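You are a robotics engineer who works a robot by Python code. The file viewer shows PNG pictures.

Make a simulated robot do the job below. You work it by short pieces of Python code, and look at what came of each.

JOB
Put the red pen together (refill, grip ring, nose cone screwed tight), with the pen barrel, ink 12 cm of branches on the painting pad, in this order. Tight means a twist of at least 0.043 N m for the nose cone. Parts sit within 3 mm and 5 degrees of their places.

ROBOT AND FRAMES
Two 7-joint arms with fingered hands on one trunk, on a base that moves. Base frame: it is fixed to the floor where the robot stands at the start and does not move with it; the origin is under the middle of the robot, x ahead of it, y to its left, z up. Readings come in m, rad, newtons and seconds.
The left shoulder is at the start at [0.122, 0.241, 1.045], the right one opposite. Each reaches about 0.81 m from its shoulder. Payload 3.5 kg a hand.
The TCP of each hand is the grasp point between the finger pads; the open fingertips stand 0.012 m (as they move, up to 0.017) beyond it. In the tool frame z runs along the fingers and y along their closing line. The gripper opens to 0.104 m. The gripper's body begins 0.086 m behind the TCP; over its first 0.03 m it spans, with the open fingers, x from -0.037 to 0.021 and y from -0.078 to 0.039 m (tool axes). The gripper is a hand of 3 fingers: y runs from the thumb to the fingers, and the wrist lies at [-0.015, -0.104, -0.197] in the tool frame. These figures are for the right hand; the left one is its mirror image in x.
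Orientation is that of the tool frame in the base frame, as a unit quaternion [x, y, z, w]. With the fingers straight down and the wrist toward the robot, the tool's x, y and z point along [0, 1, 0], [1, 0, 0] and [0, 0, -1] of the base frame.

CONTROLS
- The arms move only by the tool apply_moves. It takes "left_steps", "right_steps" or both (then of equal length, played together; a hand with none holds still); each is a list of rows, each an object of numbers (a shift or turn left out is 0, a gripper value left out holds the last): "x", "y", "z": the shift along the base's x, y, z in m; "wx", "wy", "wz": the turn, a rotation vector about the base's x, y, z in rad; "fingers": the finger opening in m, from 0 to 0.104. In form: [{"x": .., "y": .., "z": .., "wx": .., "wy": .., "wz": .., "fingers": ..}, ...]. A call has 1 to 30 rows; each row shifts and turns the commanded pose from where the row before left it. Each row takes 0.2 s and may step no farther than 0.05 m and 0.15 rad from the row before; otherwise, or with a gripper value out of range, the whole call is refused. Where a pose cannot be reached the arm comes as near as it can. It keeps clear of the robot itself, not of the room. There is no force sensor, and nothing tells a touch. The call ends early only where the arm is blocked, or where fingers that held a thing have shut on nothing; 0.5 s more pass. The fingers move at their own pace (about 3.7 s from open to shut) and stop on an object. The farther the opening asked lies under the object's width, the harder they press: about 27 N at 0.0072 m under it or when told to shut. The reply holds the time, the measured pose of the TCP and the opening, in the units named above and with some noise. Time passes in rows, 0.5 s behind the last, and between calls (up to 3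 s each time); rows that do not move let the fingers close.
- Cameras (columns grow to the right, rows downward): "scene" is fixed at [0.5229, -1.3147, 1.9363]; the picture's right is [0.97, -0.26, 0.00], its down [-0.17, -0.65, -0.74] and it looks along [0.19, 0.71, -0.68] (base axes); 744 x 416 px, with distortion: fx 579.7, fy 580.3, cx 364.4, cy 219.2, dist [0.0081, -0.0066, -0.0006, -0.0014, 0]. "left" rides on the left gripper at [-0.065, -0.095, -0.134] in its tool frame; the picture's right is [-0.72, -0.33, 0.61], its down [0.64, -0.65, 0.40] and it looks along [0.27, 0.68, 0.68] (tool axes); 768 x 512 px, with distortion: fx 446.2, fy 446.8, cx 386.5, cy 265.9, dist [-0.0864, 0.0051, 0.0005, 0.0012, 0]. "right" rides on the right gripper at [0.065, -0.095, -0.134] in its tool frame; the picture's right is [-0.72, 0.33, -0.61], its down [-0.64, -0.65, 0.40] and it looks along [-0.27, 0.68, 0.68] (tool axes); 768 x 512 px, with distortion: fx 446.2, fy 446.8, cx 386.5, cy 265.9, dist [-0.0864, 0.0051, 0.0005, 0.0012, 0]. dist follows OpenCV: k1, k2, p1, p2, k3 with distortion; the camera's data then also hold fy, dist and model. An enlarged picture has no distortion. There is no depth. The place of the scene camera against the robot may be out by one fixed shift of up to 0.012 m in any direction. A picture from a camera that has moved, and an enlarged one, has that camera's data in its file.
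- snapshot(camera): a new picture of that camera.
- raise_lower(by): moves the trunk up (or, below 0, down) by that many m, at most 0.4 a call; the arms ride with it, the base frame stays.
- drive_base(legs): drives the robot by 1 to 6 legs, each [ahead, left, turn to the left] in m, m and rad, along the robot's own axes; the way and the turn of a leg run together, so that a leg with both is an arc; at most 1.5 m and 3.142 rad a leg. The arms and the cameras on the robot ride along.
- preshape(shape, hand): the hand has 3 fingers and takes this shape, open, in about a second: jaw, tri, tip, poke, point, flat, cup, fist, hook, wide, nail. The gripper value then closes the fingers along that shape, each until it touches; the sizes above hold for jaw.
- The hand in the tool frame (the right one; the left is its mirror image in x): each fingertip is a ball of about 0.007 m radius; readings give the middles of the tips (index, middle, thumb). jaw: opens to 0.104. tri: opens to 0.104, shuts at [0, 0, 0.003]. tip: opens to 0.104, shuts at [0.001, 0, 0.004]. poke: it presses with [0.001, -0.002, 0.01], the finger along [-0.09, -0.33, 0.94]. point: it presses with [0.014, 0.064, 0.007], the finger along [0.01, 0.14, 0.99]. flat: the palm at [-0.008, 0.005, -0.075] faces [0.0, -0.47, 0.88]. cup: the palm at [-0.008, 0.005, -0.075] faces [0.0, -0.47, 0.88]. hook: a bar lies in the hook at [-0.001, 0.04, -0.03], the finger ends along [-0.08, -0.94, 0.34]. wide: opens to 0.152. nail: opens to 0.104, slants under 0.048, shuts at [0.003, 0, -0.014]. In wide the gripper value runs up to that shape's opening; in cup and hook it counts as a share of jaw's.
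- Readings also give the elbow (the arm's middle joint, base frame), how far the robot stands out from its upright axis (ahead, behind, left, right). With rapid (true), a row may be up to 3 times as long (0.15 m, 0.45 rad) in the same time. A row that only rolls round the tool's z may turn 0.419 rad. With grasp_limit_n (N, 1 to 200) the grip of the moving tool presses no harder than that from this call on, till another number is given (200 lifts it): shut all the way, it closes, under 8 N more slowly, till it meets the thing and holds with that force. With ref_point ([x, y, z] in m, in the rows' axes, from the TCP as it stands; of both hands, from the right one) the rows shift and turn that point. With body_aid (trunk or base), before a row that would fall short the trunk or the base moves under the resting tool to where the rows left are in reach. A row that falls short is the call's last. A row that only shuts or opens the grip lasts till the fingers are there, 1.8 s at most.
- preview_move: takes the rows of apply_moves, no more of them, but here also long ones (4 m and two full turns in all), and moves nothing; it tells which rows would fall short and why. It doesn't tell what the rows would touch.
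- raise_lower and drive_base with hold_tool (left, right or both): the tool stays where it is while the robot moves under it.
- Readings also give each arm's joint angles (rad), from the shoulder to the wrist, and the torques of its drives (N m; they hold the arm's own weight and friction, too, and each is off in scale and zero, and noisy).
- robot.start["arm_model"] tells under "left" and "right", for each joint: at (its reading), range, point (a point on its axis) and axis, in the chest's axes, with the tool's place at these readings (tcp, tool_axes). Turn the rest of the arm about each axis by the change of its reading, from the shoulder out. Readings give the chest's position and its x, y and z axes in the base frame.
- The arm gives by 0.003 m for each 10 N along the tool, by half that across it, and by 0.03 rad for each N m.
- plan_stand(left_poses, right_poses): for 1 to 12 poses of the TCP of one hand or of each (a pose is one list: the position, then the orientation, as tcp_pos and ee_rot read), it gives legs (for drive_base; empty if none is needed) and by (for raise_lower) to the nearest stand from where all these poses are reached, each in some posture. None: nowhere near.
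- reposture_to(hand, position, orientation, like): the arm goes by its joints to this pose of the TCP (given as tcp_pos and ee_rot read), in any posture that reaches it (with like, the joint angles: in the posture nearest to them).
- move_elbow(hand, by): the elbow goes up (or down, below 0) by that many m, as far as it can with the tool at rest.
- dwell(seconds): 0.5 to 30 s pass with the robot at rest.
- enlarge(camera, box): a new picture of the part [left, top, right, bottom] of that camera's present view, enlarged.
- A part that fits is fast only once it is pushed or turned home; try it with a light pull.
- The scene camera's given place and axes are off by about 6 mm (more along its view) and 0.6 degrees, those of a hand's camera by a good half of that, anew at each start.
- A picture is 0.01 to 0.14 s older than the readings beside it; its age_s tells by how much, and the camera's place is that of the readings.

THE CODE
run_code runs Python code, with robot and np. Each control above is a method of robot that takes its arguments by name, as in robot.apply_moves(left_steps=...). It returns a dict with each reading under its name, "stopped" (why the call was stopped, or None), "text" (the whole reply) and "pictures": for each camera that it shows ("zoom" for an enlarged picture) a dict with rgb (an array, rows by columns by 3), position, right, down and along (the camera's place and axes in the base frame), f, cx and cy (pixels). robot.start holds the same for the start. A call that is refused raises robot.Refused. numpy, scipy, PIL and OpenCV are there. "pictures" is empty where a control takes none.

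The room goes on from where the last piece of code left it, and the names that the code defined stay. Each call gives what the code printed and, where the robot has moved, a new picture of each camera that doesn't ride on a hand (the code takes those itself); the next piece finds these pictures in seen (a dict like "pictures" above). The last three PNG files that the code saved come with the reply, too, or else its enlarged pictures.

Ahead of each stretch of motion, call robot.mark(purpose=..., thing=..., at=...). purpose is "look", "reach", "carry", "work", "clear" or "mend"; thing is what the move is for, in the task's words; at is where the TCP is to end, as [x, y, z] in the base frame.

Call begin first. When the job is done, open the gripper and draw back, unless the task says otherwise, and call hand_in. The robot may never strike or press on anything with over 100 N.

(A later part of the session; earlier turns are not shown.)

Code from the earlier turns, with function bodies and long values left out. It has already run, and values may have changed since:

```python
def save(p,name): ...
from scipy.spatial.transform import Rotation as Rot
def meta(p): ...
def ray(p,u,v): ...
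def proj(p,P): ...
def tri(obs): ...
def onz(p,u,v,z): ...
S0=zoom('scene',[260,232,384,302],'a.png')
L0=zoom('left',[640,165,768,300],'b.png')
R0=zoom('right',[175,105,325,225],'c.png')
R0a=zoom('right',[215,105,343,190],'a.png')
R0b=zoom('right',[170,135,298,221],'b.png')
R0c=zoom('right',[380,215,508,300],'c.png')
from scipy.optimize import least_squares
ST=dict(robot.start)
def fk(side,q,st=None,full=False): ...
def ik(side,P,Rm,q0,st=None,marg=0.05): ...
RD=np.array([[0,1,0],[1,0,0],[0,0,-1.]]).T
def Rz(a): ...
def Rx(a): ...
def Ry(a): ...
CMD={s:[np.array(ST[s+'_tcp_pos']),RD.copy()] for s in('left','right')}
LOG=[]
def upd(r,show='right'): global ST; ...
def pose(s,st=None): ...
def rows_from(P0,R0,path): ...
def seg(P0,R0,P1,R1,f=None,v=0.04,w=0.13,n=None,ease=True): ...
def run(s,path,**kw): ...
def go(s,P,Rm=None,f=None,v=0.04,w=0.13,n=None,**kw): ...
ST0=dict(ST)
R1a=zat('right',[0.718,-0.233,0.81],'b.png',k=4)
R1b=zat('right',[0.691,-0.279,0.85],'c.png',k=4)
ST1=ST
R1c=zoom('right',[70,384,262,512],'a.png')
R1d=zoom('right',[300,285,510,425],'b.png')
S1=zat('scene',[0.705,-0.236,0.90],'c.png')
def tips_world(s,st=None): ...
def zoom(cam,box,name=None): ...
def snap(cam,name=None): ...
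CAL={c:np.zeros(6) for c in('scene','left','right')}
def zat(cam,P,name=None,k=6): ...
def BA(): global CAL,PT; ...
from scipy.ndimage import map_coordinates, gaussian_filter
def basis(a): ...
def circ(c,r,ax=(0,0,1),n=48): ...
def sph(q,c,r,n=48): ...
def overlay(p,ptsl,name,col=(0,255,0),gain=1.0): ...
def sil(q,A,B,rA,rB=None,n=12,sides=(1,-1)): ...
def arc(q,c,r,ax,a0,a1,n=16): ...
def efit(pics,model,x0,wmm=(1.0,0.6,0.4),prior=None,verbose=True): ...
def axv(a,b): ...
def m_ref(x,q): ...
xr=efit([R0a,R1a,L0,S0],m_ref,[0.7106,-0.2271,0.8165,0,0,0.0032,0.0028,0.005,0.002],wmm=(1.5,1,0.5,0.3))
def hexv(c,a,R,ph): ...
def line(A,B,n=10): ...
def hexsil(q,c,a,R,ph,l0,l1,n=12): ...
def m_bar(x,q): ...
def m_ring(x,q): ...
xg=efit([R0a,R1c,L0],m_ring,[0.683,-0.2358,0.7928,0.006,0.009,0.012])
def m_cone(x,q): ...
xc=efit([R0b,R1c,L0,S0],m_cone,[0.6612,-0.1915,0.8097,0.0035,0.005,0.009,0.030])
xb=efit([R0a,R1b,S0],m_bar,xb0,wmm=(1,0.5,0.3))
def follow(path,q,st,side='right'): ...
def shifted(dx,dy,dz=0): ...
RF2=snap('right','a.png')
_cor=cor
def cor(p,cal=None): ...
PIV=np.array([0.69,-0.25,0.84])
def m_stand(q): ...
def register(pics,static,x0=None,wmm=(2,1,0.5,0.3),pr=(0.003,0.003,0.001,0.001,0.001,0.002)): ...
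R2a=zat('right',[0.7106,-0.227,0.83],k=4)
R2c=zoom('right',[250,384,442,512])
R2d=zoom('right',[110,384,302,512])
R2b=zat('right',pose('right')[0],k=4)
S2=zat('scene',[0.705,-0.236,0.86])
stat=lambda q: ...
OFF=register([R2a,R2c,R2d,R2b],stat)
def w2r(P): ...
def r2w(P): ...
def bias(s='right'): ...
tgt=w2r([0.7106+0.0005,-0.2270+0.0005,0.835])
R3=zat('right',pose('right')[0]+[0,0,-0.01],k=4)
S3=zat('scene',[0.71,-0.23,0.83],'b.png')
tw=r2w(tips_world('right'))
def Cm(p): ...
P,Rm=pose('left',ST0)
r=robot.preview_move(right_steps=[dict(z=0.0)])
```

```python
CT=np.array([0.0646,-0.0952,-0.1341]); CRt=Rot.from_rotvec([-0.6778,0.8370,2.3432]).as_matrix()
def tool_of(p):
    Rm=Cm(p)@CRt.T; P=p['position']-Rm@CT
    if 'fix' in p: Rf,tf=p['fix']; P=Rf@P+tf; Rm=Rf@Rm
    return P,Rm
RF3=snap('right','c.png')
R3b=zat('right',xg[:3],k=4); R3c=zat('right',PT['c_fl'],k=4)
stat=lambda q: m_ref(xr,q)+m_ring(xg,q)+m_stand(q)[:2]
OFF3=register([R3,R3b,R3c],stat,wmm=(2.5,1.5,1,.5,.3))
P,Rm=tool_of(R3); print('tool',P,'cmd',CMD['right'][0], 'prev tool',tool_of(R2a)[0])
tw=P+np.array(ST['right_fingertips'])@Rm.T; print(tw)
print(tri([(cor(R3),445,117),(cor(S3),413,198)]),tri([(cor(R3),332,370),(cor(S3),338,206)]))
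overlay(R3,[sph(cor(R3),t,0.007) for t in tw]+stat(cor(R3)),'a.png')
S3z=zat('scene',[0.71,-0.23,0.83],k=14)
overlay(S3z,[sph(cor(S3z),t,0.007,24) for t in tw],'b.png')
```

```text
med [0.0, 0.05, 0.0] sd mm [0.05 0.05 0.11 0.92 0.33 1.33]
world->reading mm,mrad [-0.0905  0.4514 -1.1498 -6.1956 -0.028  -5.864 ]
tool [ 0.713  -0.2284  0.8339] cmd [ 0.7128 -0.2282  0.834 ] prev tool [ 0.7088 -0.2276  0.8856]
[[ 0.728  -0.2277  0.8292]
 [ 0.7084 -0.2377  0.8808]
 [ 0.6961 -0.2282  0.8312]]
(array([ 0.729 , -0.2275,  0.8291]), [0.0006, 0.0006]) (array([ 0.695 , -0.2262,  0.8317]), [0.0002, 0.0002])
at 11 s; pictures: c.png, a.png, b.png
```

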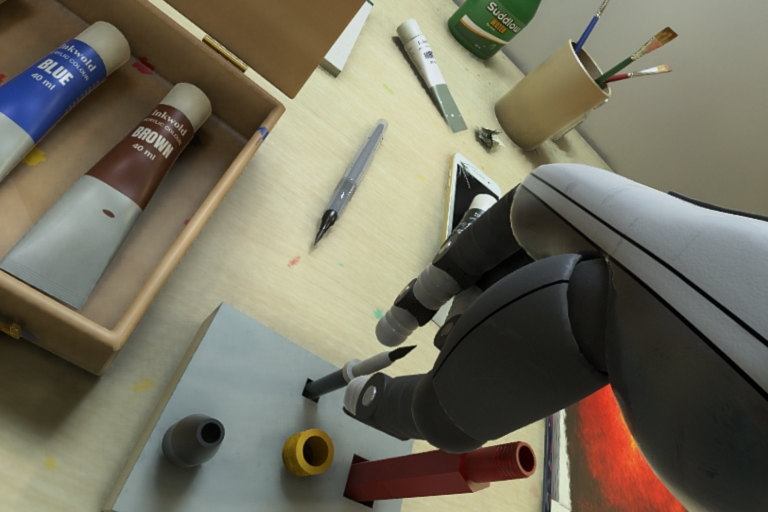

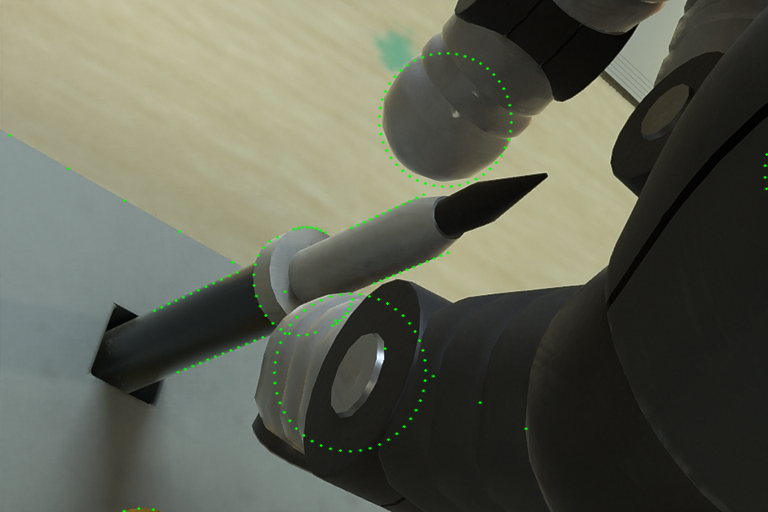

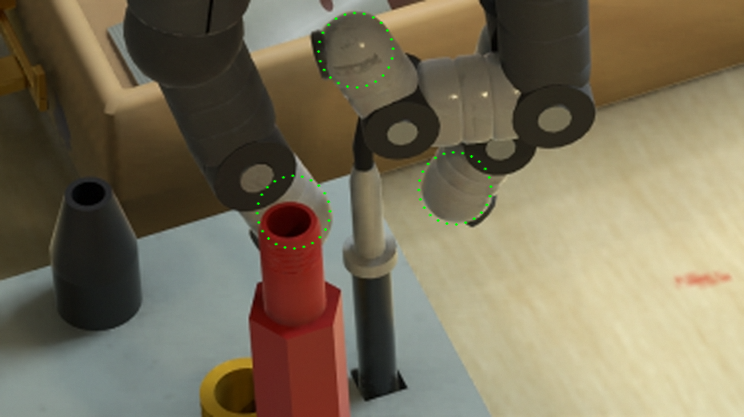

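```python
import time
R3d=zoom('right',[340,384,545,512]); R3e=zat('right',xc[:3]-[0,0,.012],k=4); ST3=ST
GR=[[R0a,R0b],[R1a,R1b,R1c],[R2a,R2c,R2d],[R3,R3b,R3c,R3d,R3e]]
for g in GR:
    for p in g: p.pop('fix',None)
def stand_c(xs):
    cx,cy,z,yaw,a,b=xs; return [np.array([cx,cy,z])+Rz(np.degrees(yaw))@np.array([sx*a,sy*b,0]) for sx,sy in((-1,1),(1,1),(1,-1),(-1,-1))]
def m_st(xs,q):
    c=stand_c(xs); return [line(c[i]*.97+c[(i+1)%4]*.03,c[i]*.03+c[(i+1)%4]*.97,20) for i in range(4)]
cc=np.array([PT[k] for k in('c_nl','c_fl','c_fr','c_nr')]); xs=np.r_[cc.mean(0),0.155,0.0447,0.0596]
sizes=[len(xr),len(xb),len(xg),len(xc),len(xs)]; cut=np.cumsum([42]+sizes)
def unpack(x): return [x[cut[i]:cut[i+1]] for i in range(5)]
def allm(x,q):
    a,b,c,d,e=unpack(x); return m_ref(a,q)+m_bar(b,q)+m_ring(c,q)+m_cone(d,q)+m_st(e,q)
pics=[(S0,None),(L0,None)]+[(p,i) for i,g in enumerate(GR) for p in g]
def camx(x,p,i):
    q=_cor(p,{'scene':x[0:6],'left':x[6:12],'right':x[12:18]})
    if i is not None:
        d=x[18+6*i:24+6*i]; Rf=Rot.from_rotvec(d[3:]).as_matrix(); T=tool_of(p)[0]
        q['position']=Rf@(q['position']-T)+T+d[:3]
        for k in('right','down','along'): q[k]=Rf@q[k]
    return q
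TIPOBS=[(R1d,ST1,0,294,94),(R1d,ST1,1,402,182),(R1d,ST1,2,222,428),(R0c,ST0,0,200,240),(R0c,ST0,1,337,378),(R3,ST3,0,445,117),(R3,ST3,2,334,371)]
x=np.r_[CAL['scene'],CAL['left'],CAL['right'],np.zeros(24),xr,xb,xg,xc,xs]
x[30:33]=-OFF[:3]; x[33:36]=-OFF[3:]; x[36:39]=[0,-0.0006,0.0012]; x[39:42]=-OFF3[3:]
ims=[gaussian_filter(np.sqrt(p['rgb'].astype(float)+4),(0.8,0.8,0)) for p,i in pics]
def find(q,im,cur,w):
    U=[];N=[]
    for c in cur:
        uv=np.atleast_2d(proj(q,c)); t=np.gradient(uv,axis=0); t/=np.linalg.norm(t,axis=1)[:,None]; U.append(uv);N.append(t[:,::-1]*[1,-1])
    U=np.vstack(U);N=np.vstack(N); sc=((np.vstack(cur)-q['position'])@q['along']).mean()/q['f']*1000
    W=max(2.0,w/sc); s=np.arange(-W,W+.01,0.2); pts=U[:,None]+N[:,None]*s[None,:,None]
    pr=np.stack([map_coordinates(im[...,k],[pts[...,1],pts[...,0]],order=3,mode='nearest') for k in range(3)],-1)
    g=np.linalg.norm(np.gradient(pr,0.2,axis=1),axis=2); j=g.argmax(1); gm=g.max(1); H_,W_=im.shape[:2]
    ok=(j>0)&(j<len(s)-1)&(gm>0.25)&(U[:,0]>3)&(U[:,0]<W_-4)&(U[:,1]>3)&(U[:,1]<H_-4)
    return U+N*s[j][:,None],N,ok*np.minimum(gm,1.0),sc
t_=time.time()
sig=np.r_[[.005,.005,.008,.008,.008,.008],np.array([.005,.005,.008,.008,.008,.008]*2)*.6,[.001,.001,.001,.002,.002,.002]*4]
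for w in(0.8,0.4):
    T=[]
    for (p,i),im in zip(pics,ims): q=camx(x,p,i); T.append(find(q,im,allm(x,q),w))
    def f(x,split=False):
        r=[]
        for (p,i),(t,N,wt,sc) in zip(pics,T):
            q=camx(x,p,i); e=(((proj(q,np.vstack(allm(x,q)))-t)*N).sum(1)*wt/np.hypot(0.06,0.3*sc))[wt>0]
            r.append(e if split else 0.5*np.sign(e)*np.sqrt(np.log1p(e*e)))
        if split: return r
        for p,st,k,u,v in TIPOBS:
            P,Rm=tool_of(p); X=P+Rm@st['right_fingertips'][k]; q=camx(x,p,None); r.append((proj(q,X)-[u,v])*((X-q['position'])@q['along'])/q['f']/0.0008)
        a,b,c,d,e=unpack(x); r.append([(c[2]-c[5]-e[2])/1e-4,(d[2]-d[6]-e[2])/1e-4])
        r.append(x[:42]/sig); return np.concatenate(r)
    s_=least_squares(f,x,x_scale=1e-3,max_nfev=8); x=s_.x
print(time.time()-t_,[round(float(np.median(abs(e))),2) for e in f(x,True)])
print((x[:42]*1000).reshape(-1,6).round(2)); 
for a in unpack(x): print((a*1000).round(2))
XG=x.copy()
```

```text
16.486778259277344 [1.39, 1.92, 2.21, 1.83, 1.74, 1.28, 1.65, 1.79, 2.14, 2.27, 2.79, 2.24, 1.12, 2.39, 2.29]
[[10.83  3.03 -7.04  4.81 -2.22  2.44]
 [ 4.56 -4.22  5.47  4.05 -0.65 10.15]
 [-4.   -0.35  8.93  2.82 -0.84  4.89]
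 [-0.39 -0.12  0.93  1.22 -0.26  0.38]
 [ 2.   -1.79 -0.43  0.14  1.56 -0.95]
 [ 1.85 -0.49 -0.38 -0.67 -0.84  0.8 ]
 [ 1.59 -2.1   0.66  1.12 -1.34 -0.12]]
[ 717.83 -232.44  810.15   -0.95   -1.12    3.79    2.98    5.29    3.2 ]
[ 695.65 -275.25  865.2    -0.97   -0.77    4.13    5.8    22.04    9.27  143.6 ]
[ 690.01 -241.03  785.9     6.13    9.01   12.87]
[ 668.43 -196.32  803.15    3.34    4.72    8.67   30.24]
[ 690.76 -240.48  772.78  145.6    45.02   60.06]
at 11 s; pictures: 072_zoom.png, 074_zoom.png
```

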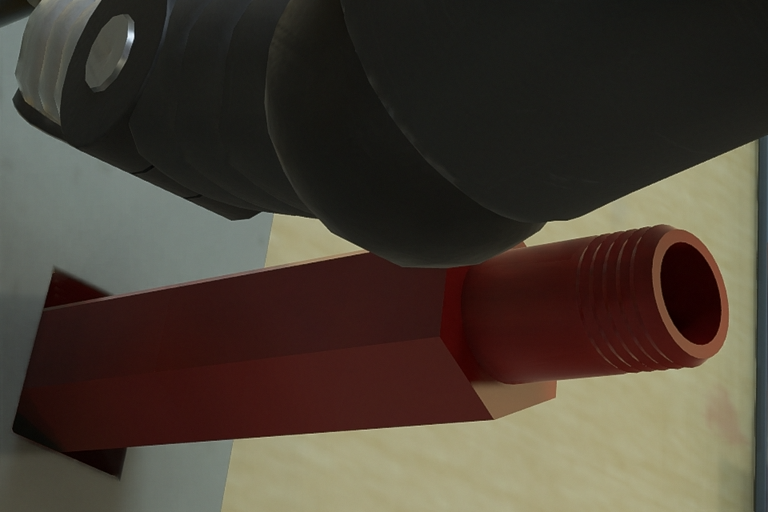

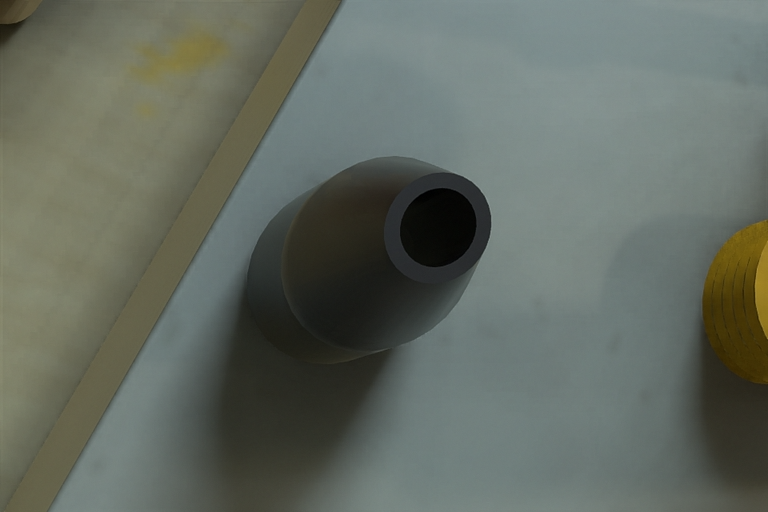

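```python
x=np.r_[CAL['scene'],CAL['left'],CAL['right'],np.zeros(24),xr,xb,xg,xc,xs]
x[30:33]=-OFF[:3]; x[33:36]=-OFF[3:]; x[36:39]=[0,-0.0006,0.0012]; x[39:42]=-OFF3[3:]
SOBS=[(S1,1,ST1,0,412,190),(S1,1,ST1,1,420,217),(S1,1,ST1,2,324,218),(S3z,3,ST3,0,457,187),(S3z,3,ST3,1,358,49),(S3z,3,ST3,2,292,210)]
for w in(0.8,0.5,0.35):
    T=[]
    for (p,i),im in zip(pics,ims): q=camx(x,p,i); T.append(find(q,im,allm(x,q),w))
    def f(x,split=False):
        r=[]
        for (p,i),(t,N,wt,sc) in zip(pics,T):
            q=camx(x,p,i); e=(((proj(q,np.vstack(allm(x,q)))-t)*N).sum(1)*wt*sc/np.hypot(0.04,0.3*sc))[wt>0]
            r.append(e if split else 0.5*np.sign(e)*np.sqrt(np.log1p(e*e)))
        if split: return r
        for p,st,k,u,v in TIPOBS:
            P,Rm=tool_of(p); X=P+Rm@st['right_fingertips'][k]; q=camx(x,p,None); r.append((proj(q,X)-[u,v])*((X-q['position'])@q['along'])/q['f']/0.0008)
        for p,i,st,k,u,v in SOBS:
            P,Rm=tool_of(GR[i][0]); X=P+x[18+6*i:21+6*i]+Rm@st['right_fingertips'][k]; q=camx(x,p,None); r.append((proj(q,X)-[u,v])*((X-q['position'])@q['along'])/q['f']/0.0008)
        a,b,c,d,e=unpack(x); r.append([(c[2]-c[5]-e[2])/1e-4,(d[2]-d[6]-e[2])/1e-4])
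        r.append(x[:42]/sig); return np.concatenate(r)
    s_=least_squares(f,x,x_scale=1e-3,max_nfev=14); x=s_.x
print([round(float(np.median(abs(e))),2) for e in f(x,True)])
print((x[:42]*1000).reshape(-1,6).round(2)); 
for a in unpack(x): print((a*1000).round(2))
print(f(x)[-70:-42].round(1))
XG=x.copy()
for i,g in enumerate(GR): print(tool_of(g[0])[0]+x[18+6*i:21+6*i],(Rot.from_rotvec(x[21+6*i:24+6*i])*Rot.from_matrix(tool_of(g[0])[1]@RD.T)).as_rotvec())
```

```text
[0.64, 0.55, 0.54, 0.55, 0.37, 0.29, 0.36, 0.24, 0.4, 0.28, 0.39, 0.39, 0.18, 0.41, 0.24]
[[ 6.07 -2.71 -3.89  5.38 -5.06 -0.29]
 [ 2.02  0.97 -2.27  2.22 -2.13  6.92]
 [-3.99 -0.51  0.08  5.78 -2.32  2.28]
 [-0.08  0.58 -0.2   0.64 -0.24 -0.07]
 [ 0.26 -0.51 -0.49 -0.14  1.54 -0.97]
 [ 0.07  0.77 -0.27 -0.7  -0.82  1.  ]
 [-0.19 -0.8   0.97  0.74 -1.52  0.14]]
[ 710.12 -228.02  817.08   -1.54   -0.41    3.76    2.97    5.27    3.18]
[ 688.15 -270.74  871.99   -0.72   -0.42    4.1     5.76   21.98    9.22  142.22]
[ 682.44 -236.7   792.94    6.11    8.97   12.84]
[ 660.78 -192.28  809.94    3.32    4.71    8.65   29.95]
[ 683.18 -236.13  779.93  149.63   44.84   59.83]
[ 0.2 -0.7 -0.8 -0.3  1.   0.2  0.4  0.6 -0.9 -0.3 -0.8 -0.2  1.2 -0.5  0.2  0.2 -0.2 -0.2 -0.6 -0.2 -0.3  0.4 -0.8  0.   0.5  0.6  1.8  0.7]
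[ 0.3635 -0.3735  1.091 ] [ 0.0001  0.0003 -0.0011]
[ 0.7039 -0.2369  0.919 ] [ 0.0001  0.0012 -0.0002]
[ 0.709  -0.2282  0.8849] [ 0.0003 -0.0006 -0.0009]
[ 0.7129 -0.2289  0.8336] [-0.0004 -0.0008 -0.0004]
at 11 s; pictures: none, as the robot has not moved
```

```python
CAL={'scene':XG[0:6],'left':XG[6:12],'right':XG[12:18]}
xr,xb,xg,xc,xs=[a.copy() for a in unpack(XG)]
Rg=Ry(-3)@RD
P=CMD['right'][0]+[-0.002,0.0002,0.0005]
r=run('right',seg(*CMD['right'],P,Rg,0.013,n=2)+[(P,Rg,0.0)]*2,grasp_limit_n=7)
def look(pts,static,x0=None,k=4,**kw):
    ps=[zat('right',P,k=k) for P in pts]
    register(ps,static,x0=x0,wmm=(2.5,1.5,1,.5,.3),pr=(0.003,0.003,0.003,0.002,0.002,0.002))
    P,Rm=tool_of(ps[0]); print('tool',P,'-cmd',((P-CMD['right'][0])*1000).round(2),'rot mrad',(Rot.from_matrix(Rm@CMD['right'][1].T).as_rotvec()*1000).round(1))
    return ps
stat=lambda q: m_bar(xb,q)+m_ring(xg,q)+m_cone(xc,q)+m_st(xs,q)[:2]
ps=look([xr[:3],xg[:3],xc[:3],xb[:3]-[0,0,.02]],stat)
S4=zat('scene',[0.71,-0.23,0.83])
pr=[.002,.002,.002,.1,.1,1e-6,1e-6,1e-6,1e-6]
xr4=efit([ps[0],S4],m_ref,xr,wmm=(1.5,1,.5,.3),prior=pr); print(xr4*1000)
overlay(ps[0],m_ref(xr4,cor(ps[0])),'a.png'); save(S4,'b.png')
```

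```text
right t 12.9 tcp [ 0.7095 -0.229   0.8343] err [-1.3 -1.  -0.2] roterr [ 0.16 -0.08  0.17] open 0.001
  tips [[0.0007, 0.0062, 0.0038], [-0.0095, -0.0036, -0.0541], [-0.0004, -0.009, 0.0029]] 
  q [-0.782, 2.325, 0.866, 1.986, 0.993, -0.89, 1.429] tq [9.02, 1.11, 6.58, -1.58, -0.62, -0.09, -0.05] chest [0.2119, 0.0003, 1.0491]
med [0.0, 0.0, 0.0, 0.0] sd mm [0.01 0.01 0.02 0.34 0.26 0.2 ]
world->reading mm,mrad [ 0.3034  0.447   0.0959  0.5751  2.8822 -1.2292]
tool [ 0.7104 -0.2285  0.834 ] -cmd [-0.49 -0.51 -0.55] rot mrad [ 3.  -2.7 -0.4]
med [0.3, 0.57] sd mm [0.04 0.03 0.06 2.76 2.05 0.   0.   0.   0.  ]
[ 708.8577 -227.9304  817.3208  -16.8392   -2.0542    3.7619    2.9727    5.2733    3.1809]
at 13 s; pictures: scene, a.png, b.png
```

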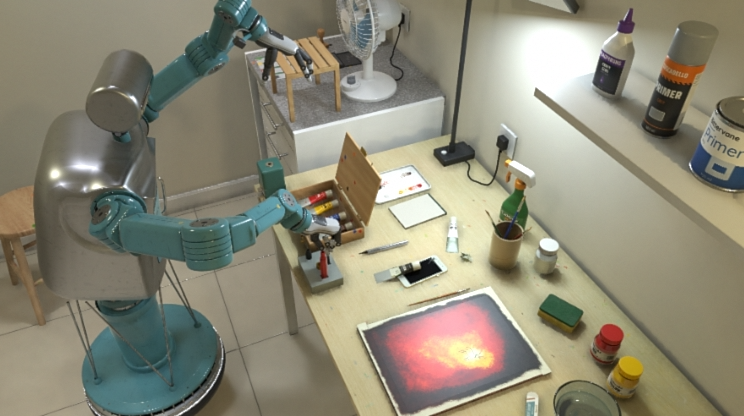

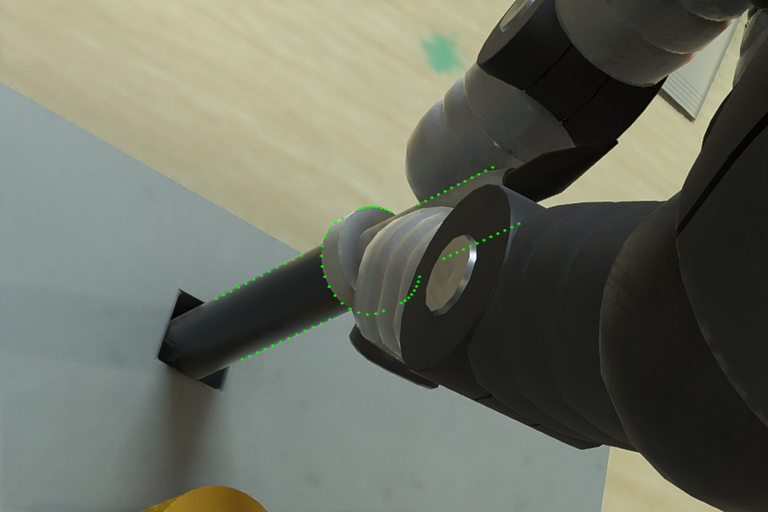

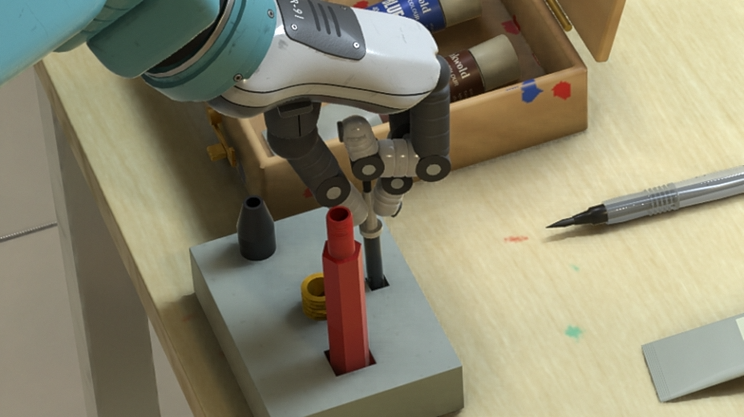

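```python
robot.mark(purpose='carry',thing='refill',at=[0.690,-0.2708,0.893])
P0=CMD['right'][0].copy()
path=[(P0+np.array(d),Rg,None) for d in [(0.0007,0,0.004),(0.0008,0,0.012),(0.0007,0,0.022),(0.0005,0,0.036),(0,0,0.06),(-0.002,-0.004,0.09),(-0.006,-0.012,0.115),(-0.011,-0.022,0.128)]]
r=run('right',path)
RF5=snap('right','c.png')
S5=zat('scene',[0.695,-0.255,0.90],'b.png')
R5=zat('right',[0.695,-0.255,0.90],'a.png',k=3)
```

```text
right t 15.1 tcp [ 0.6982 -0.2488  0.9617] err [-1.6  1.2 -0.8] roterr [ 0.32 -0.08  0.17] open 0.0011
  tips [[0.0007, 0.0062, 0.0038], [-0.0095, -0.0027, -0.0584], [-0.0004, -0.009, 0.0029]] 
  q [-0.496, 2.236, 0.953, 1.965, 1.395, -1.04, 1.091] tq [7.68, 2.88, 6.74, -2.67, -0.55, 0.11, -0.1] chest [0.2119, 0.0004, 1.0493]
at 15 s; pictures: scene, c.png, b.png, a.png
```

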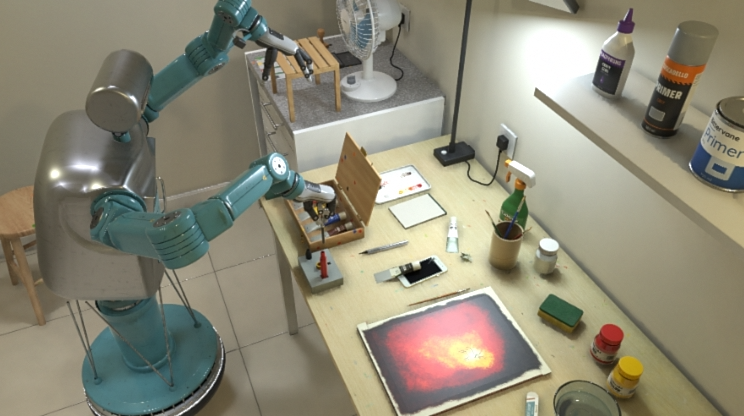

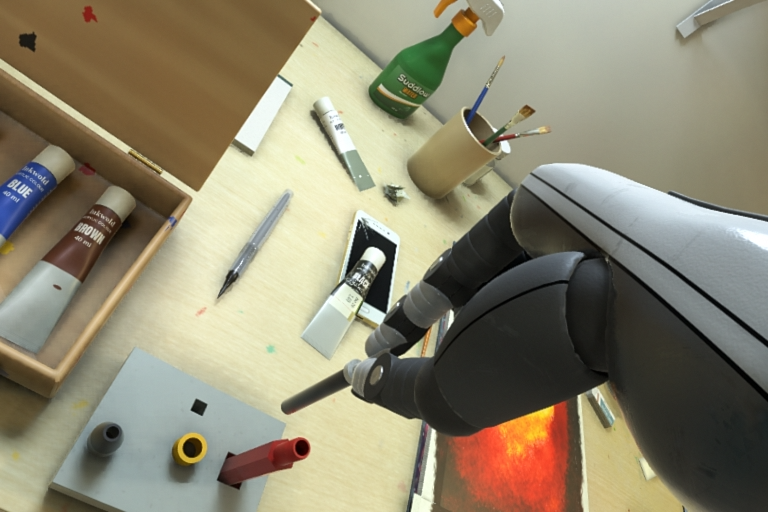

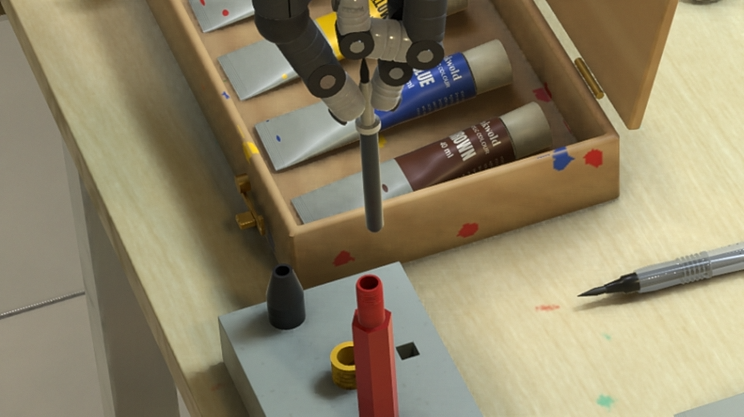

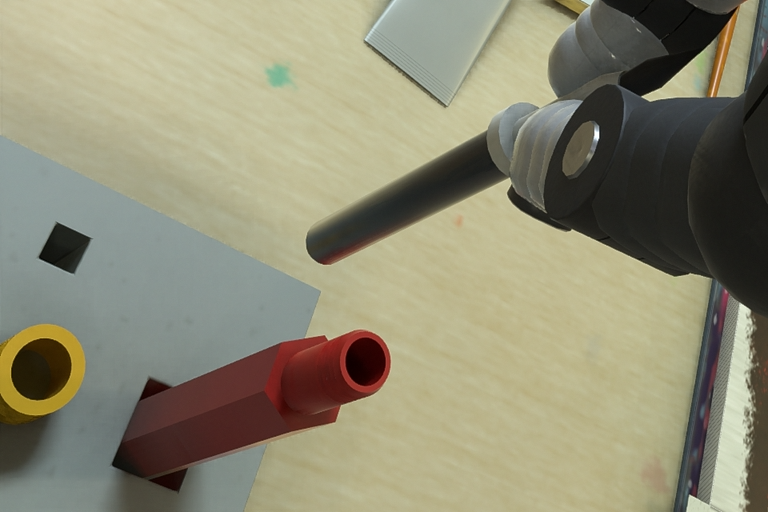

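```python
RB,RW,RC,TC=xr[5:9]
def m_ref2(x,q,lo=0.001):
    b=x[:3];a=axv(x[3],x[4]);L=x[5]; c=b+a*L
    return sil(q,b+a*lo,c-a*0.012,RB,n=30)+[arc(q,b,RB-0.0002,a,-70,70,14),arc(q,c-a*TC,RC,a,-80,80)]
stat=lambda q: m_bar(xb,q)+m_ring(xg,q)+m_cone(xc,q)+m_st(xs,q)
ps=look([[0.697,-0.255,0.905],xg[:3],xc[:3],xb[:3]-[0,0,.02]],stat)
b0=tri([(cor(R5),329,244),(cor(S5),374,225)])[0]; print(b0)
x5=efit([ps[0],S5],m_ref2,np.r_[b0,-0.02,0,0.062],wmm=(2,1.5,1,.5,.3)); print(x5*1000)
overlay(ps[0],m_ref2(x5,cor(ps[0]))+stat(cor(ps[0])),'a.png')
overlay(S5,[c[::3] for c in m_ref2(x5,cor(S5))+m_bar(xb,cor(S5))],'b.png')
P,Rm=tool_of(ps[0]); print(Rm.T@(x5[:3]-P),Rm.T@axv(*x5[3:5]))
```

```text
med [0.0, 0.01, 0.0, 0.0] sd mm [0.01 0.01 0.04 0.2  0.18 0.17]
world->reading mm,mrad [ 0.5634  0.0457 -0.4393  0.5732  1.1487 -1.4952]
tool [ 0.6977 -0.2496  0.9622] -cmd [-2.17  0.39 -0.28] rot mrad [ 3.7 -3.2  0.2]
[ 0.6958 -0.2497  0.885 ]
med [0.28, 1.22] sd mm [0.05 0.04 0.09 1.15 0.83 0.11]
[ 695.8356 -249.282   883.99      3.2545    3.9615   61.6892]
[ 0.0001 -0.0062  0.078 ] [ 0.0077  0.0588 -0.9982]
at 15 s; pictures: a.png, b.png
```

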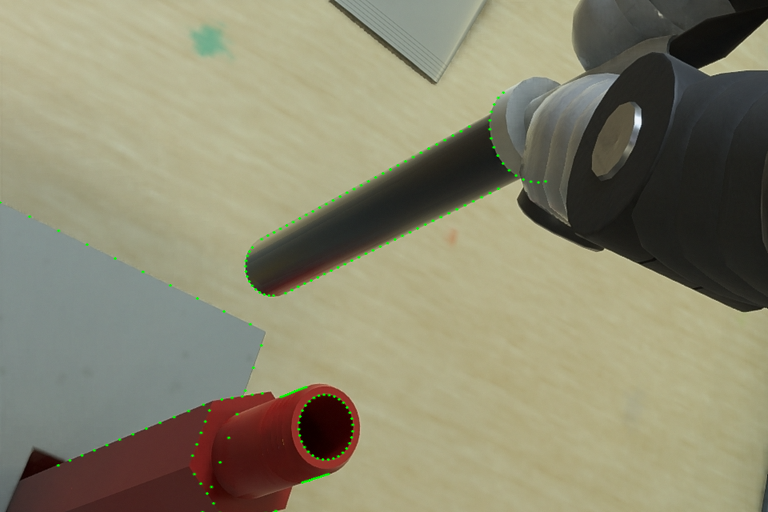

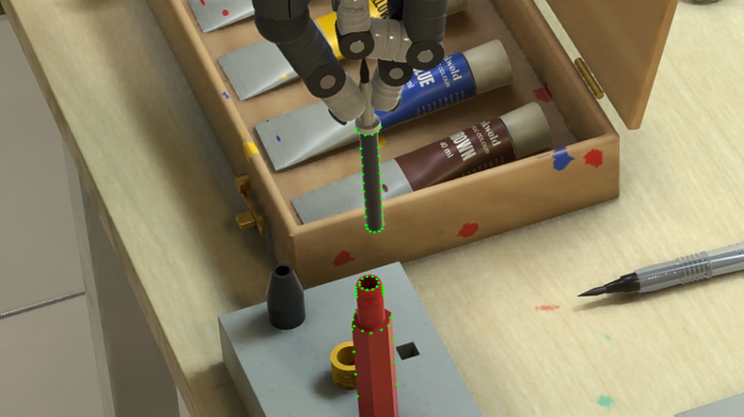

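```python
d=xb[:3]+[0,0,0.003]-x5[:3]; P0=CMD['right'][0].copy()
r=run('right',[(P0+d*[0.5,0.5,0.2],Rg,None),(P0+d*[0.9,0.9,0.6],Rg,None),(P0+d,Rg,None)])
def meas_ref(xg0,lo=0.001):
    global ps,Sx
    ps=look([xb[:3]+[0,0,0.025],xg[:3],xc[:3]],stat)
    Sx=zat('scene',[0.69,-0.265,0.885])
    xx=efit([ps[0],Sx],lambda x,q:m_ref2(x,q,lo),xg0,wmm=(2,1.5,1,.5,.3),prior=[1,1,1,1,1,1e-5]); print('refill end - mouth mm',((xx[:3]-xb[:3])*1000).round(2),'tilt',xx[3:5])
    overlay(ps[0],m_ref2(xx,cor(ps[0]),lo)+stat(cor(ps[0])),'a.png')
    zat('scene',xb[:3]+[0,0,0.01],'b.png',k=16)
    return xx
x6=meas_ref(np.r_[x5[:3]+d,x5[3:]])
```

```text
right t 16.0 tcp [ 0.6933 -0.2729  0.9528] err [ 1.1 -1.4 -0.7] roterr [ 0.32 -0.08  0.17] open 0.0013
  tips [[0.0007, 0.0062, 0.0038], [-0.0095, -0.0027, -0.0584], [0.0008, -0.0088, 0.0035]] 
  q [-0.482, 2.157, 0.92, 1.997, 1.374, -1.031, 1.049] tq [7.39, 2.64, 6.4, -2.16, -0.63, 0.04, -0.07] chest [0.2118, 0.0003, 1.0493]
med [0.0, 0.02, 0.01] sd mm [0.02 0.01 0.05 0.27 0.25 0.2 ]
world->reading mm,mrad [-1.5712 -0.7925 -0.3166 -0.8858  0.8334 -0.9108]
tool [ 0.6909 -0.2724  0.9533] -cmd [-1.3  -0.96 -0.21] rot mrad [ 4.4 -2.6  0.1]
med [0.46, 1.18] sd mm [0.04 0.04 0.08 0.88 0.95 0.01]
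refill end - mouth mm [ 0.04 -0.82  2.95] tilt [0.0211 0.0023]
at 16 s; pictures: scene, a.png, b.png
```

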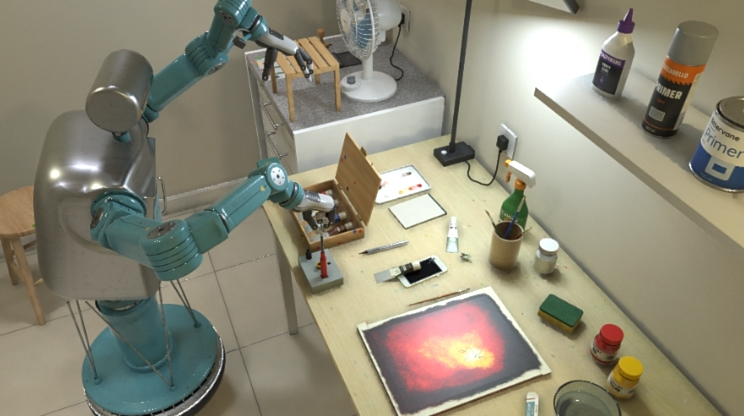

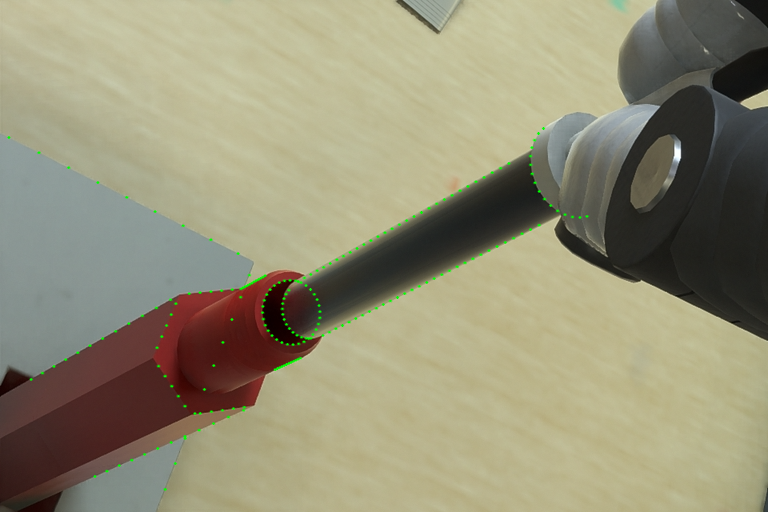

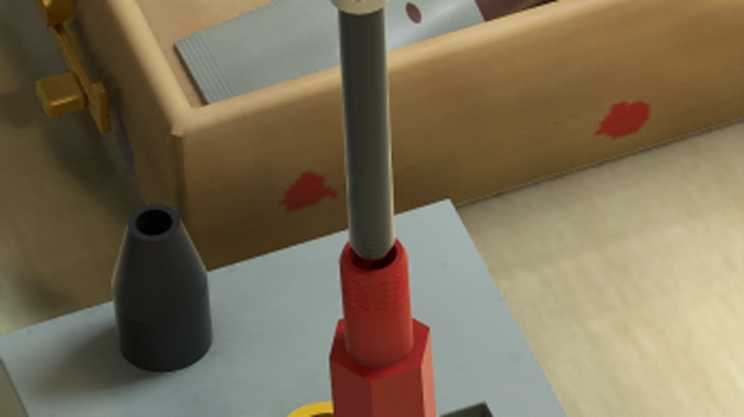

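```python
d=np.array([0.0001,0.0008,-0.0022])
r=go('right',CMD['right'][0]+d,n=1)
x7=meas_ref(np.r_[x6[:3]+d,x6[3:]])
```

```text
right t 16.4 tcp [ 0.692  -0.2699  0.9513] err [-0.3  0.8 -0. ] roterr [ 0.16 -0.08  0.17] open 0.0013
  tips [[0.0007, 0.0062, 0.0038], [-0.0095, -0.0027, -0.0584], [0.0008, -0.0088, 0.0035]] 
  q [-0.485, 2.161, 0.918, 1.997, 1.367, -1.028, 1.056] tq [7.32, 2.97, 6.46, -2.09, -0.69, 0.11, -0.06] chest [0.2119, 0.0003, 1.0493]
med [0.0, 0.02, 0.01] sd mm [0.02 0.01 0.04 0.27 0.25 0.19]
world->reading mm,mrad [ 0.2231  0.0442  0.0507 -2.9371  2.2078 -1.5371]
tool [ 0.6912 -0.2713  0.9512] -cmd [-1.09 -0.66 -0.1 ] rot mrad [ 3.5 -2.2  0.1]
med [0.49, 0.67] sd mm [0.05 0.05 0.07 0.9  1.01 0.01]
refill end - mouth mm [0.21 0.32 0.93] tilt [0.0229 0.0028]
at 16 s; pictures: scene, a.png, b.png
```

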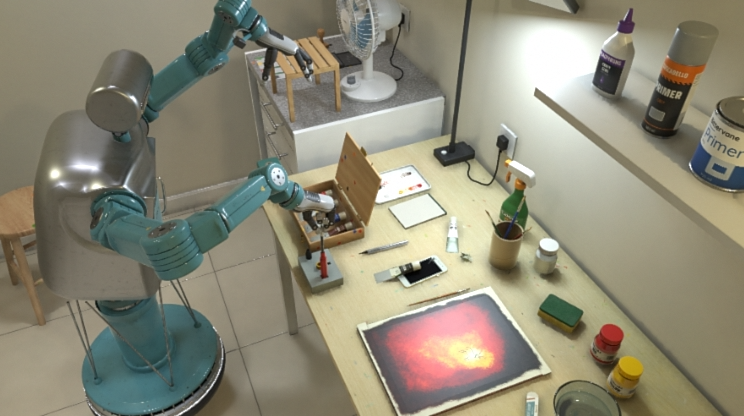

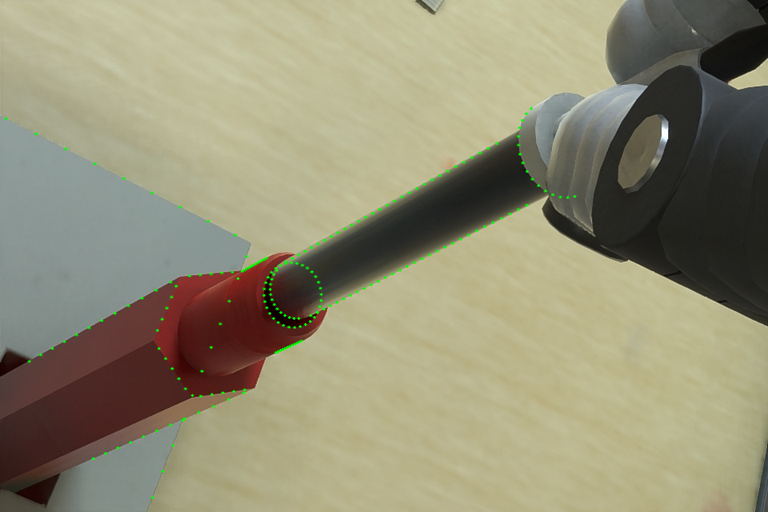

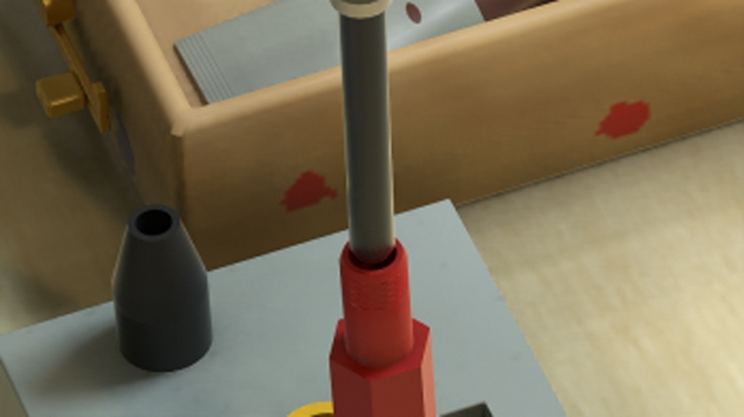

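```python
P0=CMD['right'][0].copy()
r=run('right',[(P0+np.array(d),Rg,None) for d in[(-0.0002,-0.00025,-0.0008),(-0.00025,-0.00025,-0.003),(-0.0004,-0.00025,-0.007)]])
x8=meas_ref(np.r_[x7[:3]+[-0.0003,-0.00025,-0.007],x7[3:]],lo=0.012)
```

```text
right t 17.3 tcp [ 0.6913 -0.271   0.9443] err [-0.6 -0.1 -0. ] roterr [ 0.16 -0.08  0.  ] open 0.0013
  tips [[0.0007, 0.0062, 0.0038], [-0.0095, -0.0027, -0.0584], [0.0008, -0.0088, 0.0035]] 
  q [-0.496, 2.161, 0.911, 2.005, 1.347, -1.018, 1.072] tq [7.24, 2.53, 6.76, -1.67, -0.67, 0.14, -0.08] chest [0.2118, 0.0003, 1.0493]
med [0.0, 0.01, 0.01] sd mm [0.02 0.01 0.04 0.28 0.24 0.2 ]
world->reading mm,mrad [ 0.3961 -1.0296  0.9337 -1.277   0.4849  0.8692]
tool [ 0.6913 -0.2714  0.9447] -cmd [-0.6  -0.43  0.37] rot mrad [ 3.9 -3.  -0.8]
med [0.44, 0.45] sd mm [0.07 0.05 0.06 1.58 1.15 0.01]
refill end - mouth mm [ 0.85 -0.41 -5.4 ] tilt [0.0118 0.0149]
at 17 s; pictures: scene, a.png, b.png
```

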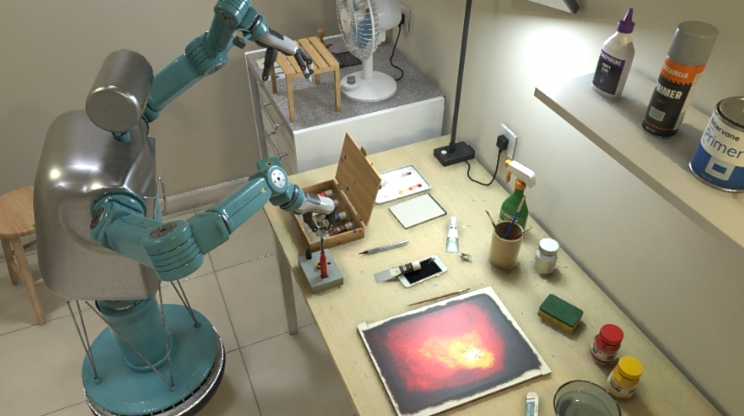

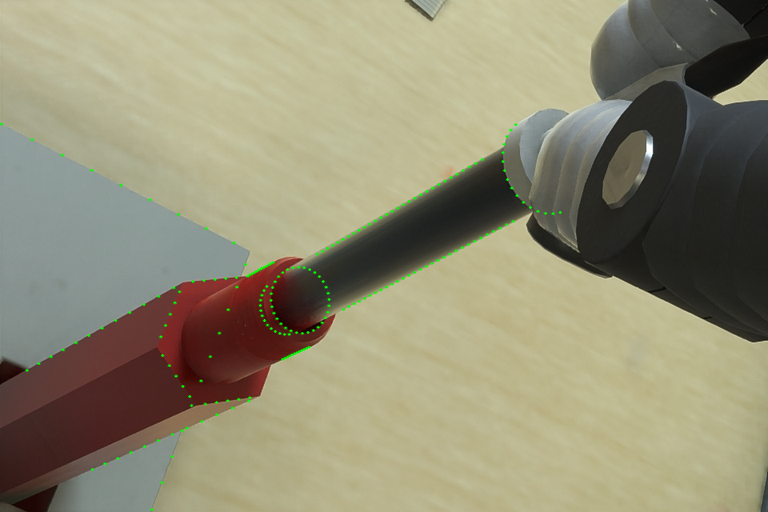

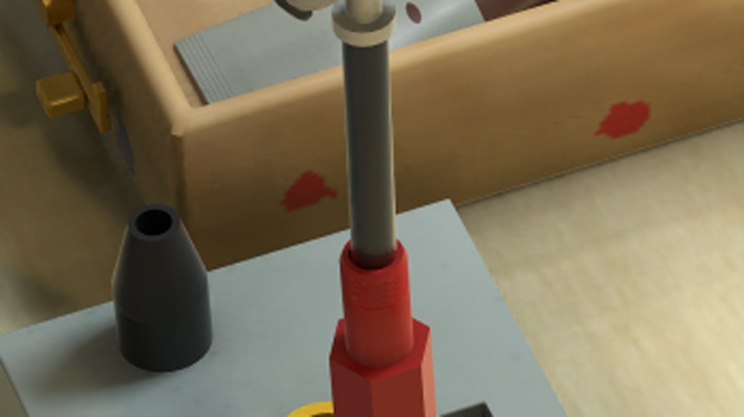

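```python
P0=CMD['right'][0].copy()
r=run('right',[(P0+np.array(d),Rg,None) for d in[(-0.0008,-0.0001,-0.005),(-0.0015,-0.0003,-0.013),(-0.0018,-0.0004,-0.023),(-0.0019,-0.0004,-0.033),(-0.002,-0.0004,-0.043),(-0.002,-0.0004,-0.049),(-0.002,-0.0004,-0.0515)]])
ps=look([xb[:3]+[0,0,0.0],xg[:3],xc[:3]],stat); save(ps[0],'a.png')
Sx=zat('scene',[0.69,-0.265,0.865]); zat('scene',xb[:3]+[0,0,0.0],'b.png',k=16)
def m_ref3(x,q):
    c=x[:3];a=axv(x[3],x[4]); return sil(q,c+a*0.004,c+a*0.022,RW)+[arc(q,c,RC,a,90,135,8),arc(q,c,RC,a,225,270,8),arc(q,c-a*TC,RC,a,-90,90)]
x9=efit([ps[0],Sx],m_ref3,np.r_[xb[:3]+[0,0,0.005],0,0],wmm=(2,1,.5,.3),prior=[1,1,1,.01,.01]); print((x9[:3]-xb[:3]-[0,0,TC])*1000)
```

```text
right t 19.2 tcp [ 0.6901 -0.2731  0.8925] err [ 0.2 -1.8 -0.3] roterr [ 0.08 -0.16  0.16] open 0.0016
  tips [[0.0007, 0.0062, 0.0038], [-0.0095, -0.0027, -0.0584], [0.0008, -0.0088, 0.0035]] 
  q [-0.6, 2.138, 0.873, 2.056, 1.176, -0.955, 1.183] tq [7.13, 2.29, 5.78, -1.52, -0.45, -0.06, -0.11] chest [0.2119, 0.0004, 1.0488]
med [0.0, 0.0, 0.0] sd mm [0.02 0.01 0.05 0.34 0.36 0.27]
world->reading mm,mrad [ 0.1885 -0.8543  0.6598  2.2295 -6.3825 -4.4574]
tool [ 0.6901 -0.272   0.8922] -cmd [ 0.22 -0.68 -0.64] rot mrad [0.1 4.6 4.7]
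med [0.1, 0.28] sd mm [0.06 0.04 0.09 6.16 4.47]
[ 0.6662 -0.2212  0.6479]
at 19 s; pictures: scene, a.png, b.png
```

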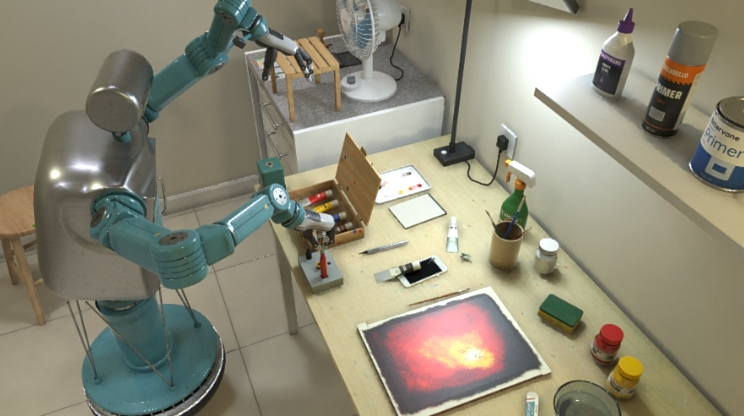

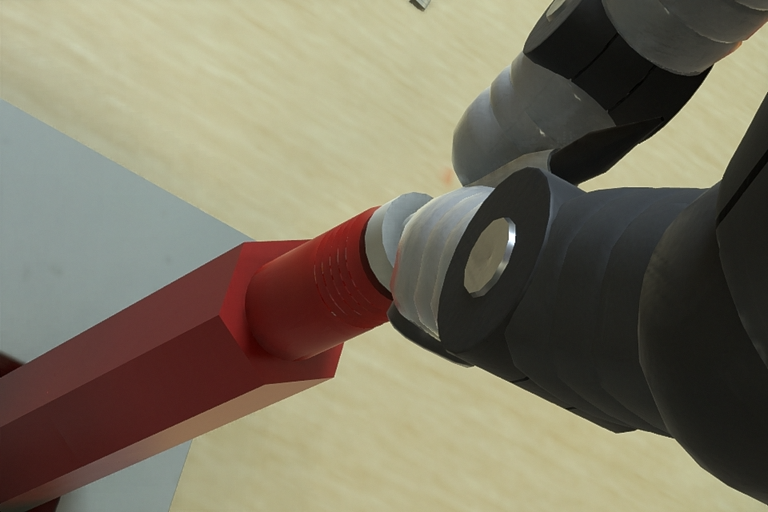

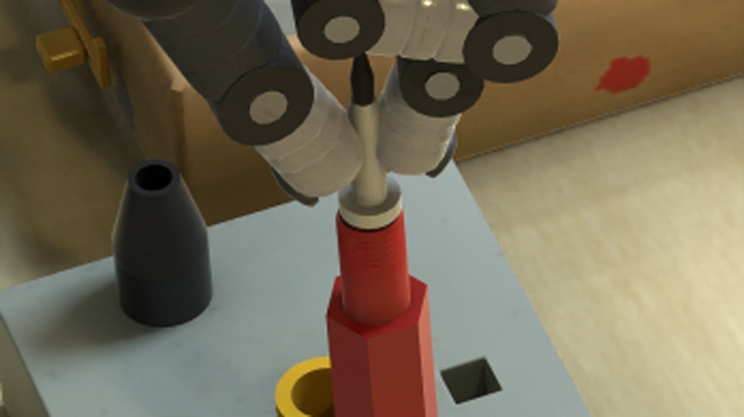

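```python
robot.mark(purpose='work',thing='refill',at=[0.6895,-0.2712,0.890])
P0=CMD['right'][0].copy()
r=run('right',[(P0+np.array(d),Rg,None) for d in[(-0.0003,0.0001,-0.0015),(-0.0004,0.0001,-0.003)]])
def meas_seat():
    global ps,Sx
    st2=lambda q: m_ring(xg,q)+m_cone(xc,q)+m_st(xs,q)
    ps=look([xb[:3]+[0,0,-0.01],xg[:3],xc[:3],stand_c(xs)[1]],st2); save(ps[0],'a.png')
    Sx=zat('scene',[0.69,-0.265,0.85]); zat('scene',xb[:3]+[0,0,0.0],'b.png',k=16)
    xb_=efit([ps[0],Sx],lambda x,q:m_bar(x,q)[1:],xb,wmm=(2,1,.5,.3),prior=[1,1,1,1,1,1e-6,1e-6,1e-6,1e-6,1])
    x9=efit([ps[0],Sx],m_ref3,np.r_[xb[:3]+[0,0,0.004],0,0],wmm=(2,1,.5,.3),prior=[1,1,1,.01,.01]); print('barrel moved',(xb_-xb)[[0,1,2,3,4,9]]*1000,'collar gap',(x9[:3]-xb_[:3]-[0,0,TC])*1000)
meas_seat()
```

```text
right t 19.9 tcp [ 0.69   -0.2727  0.8902] err [ 0.5 -1.5  0.4] roterr [ 0.08 -0.16  0.16] open 0.0017
  tips [[0.0007, 0.0062, 0.0038], [-0.0095, -0.0027, -0.0584], [0.0008, -0.0088, 0.0035]] 
  q [-0.602, 2.138, 0.871, 2.059, 1.169, -0.955, 1.189] tq [6.68, 2.66, 5.5, -1.34, -0.33, -0.15, -0.08] chest [0.2119, 0.0004, 1.0488]
med [0.0, 0.03, 0.02, 0.0] sd mm [0.04 0.02 0.06 0.55 0.53 0.35]
world->reading mm,mrad [ 0.0285  0.8066 -0.0851 -0.782   0.326  -0.283 ]
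tool [ 0.6887 -0.272   0.8908] -cmd [-0.72 -0.79  0.95] rot mrad [ 3.6 -3.5 -0. ]
med [0.08, 0.6] sd mm [0.04 0.03 0.07 1.13 0.89 0.   0.   0.   0.   6.  ]
med [0.18, 0.6] sd mm [0.04 0.03 0.05 4.33 3.66]
barrel moved [-0.6165 -0.0374  0.0469 -5.4847 -0.0336 -2.5903] collar gap [ 0.0581 -0.0684 -0.1612]
at 20 s; pictures: scene, a.png, b.png
```

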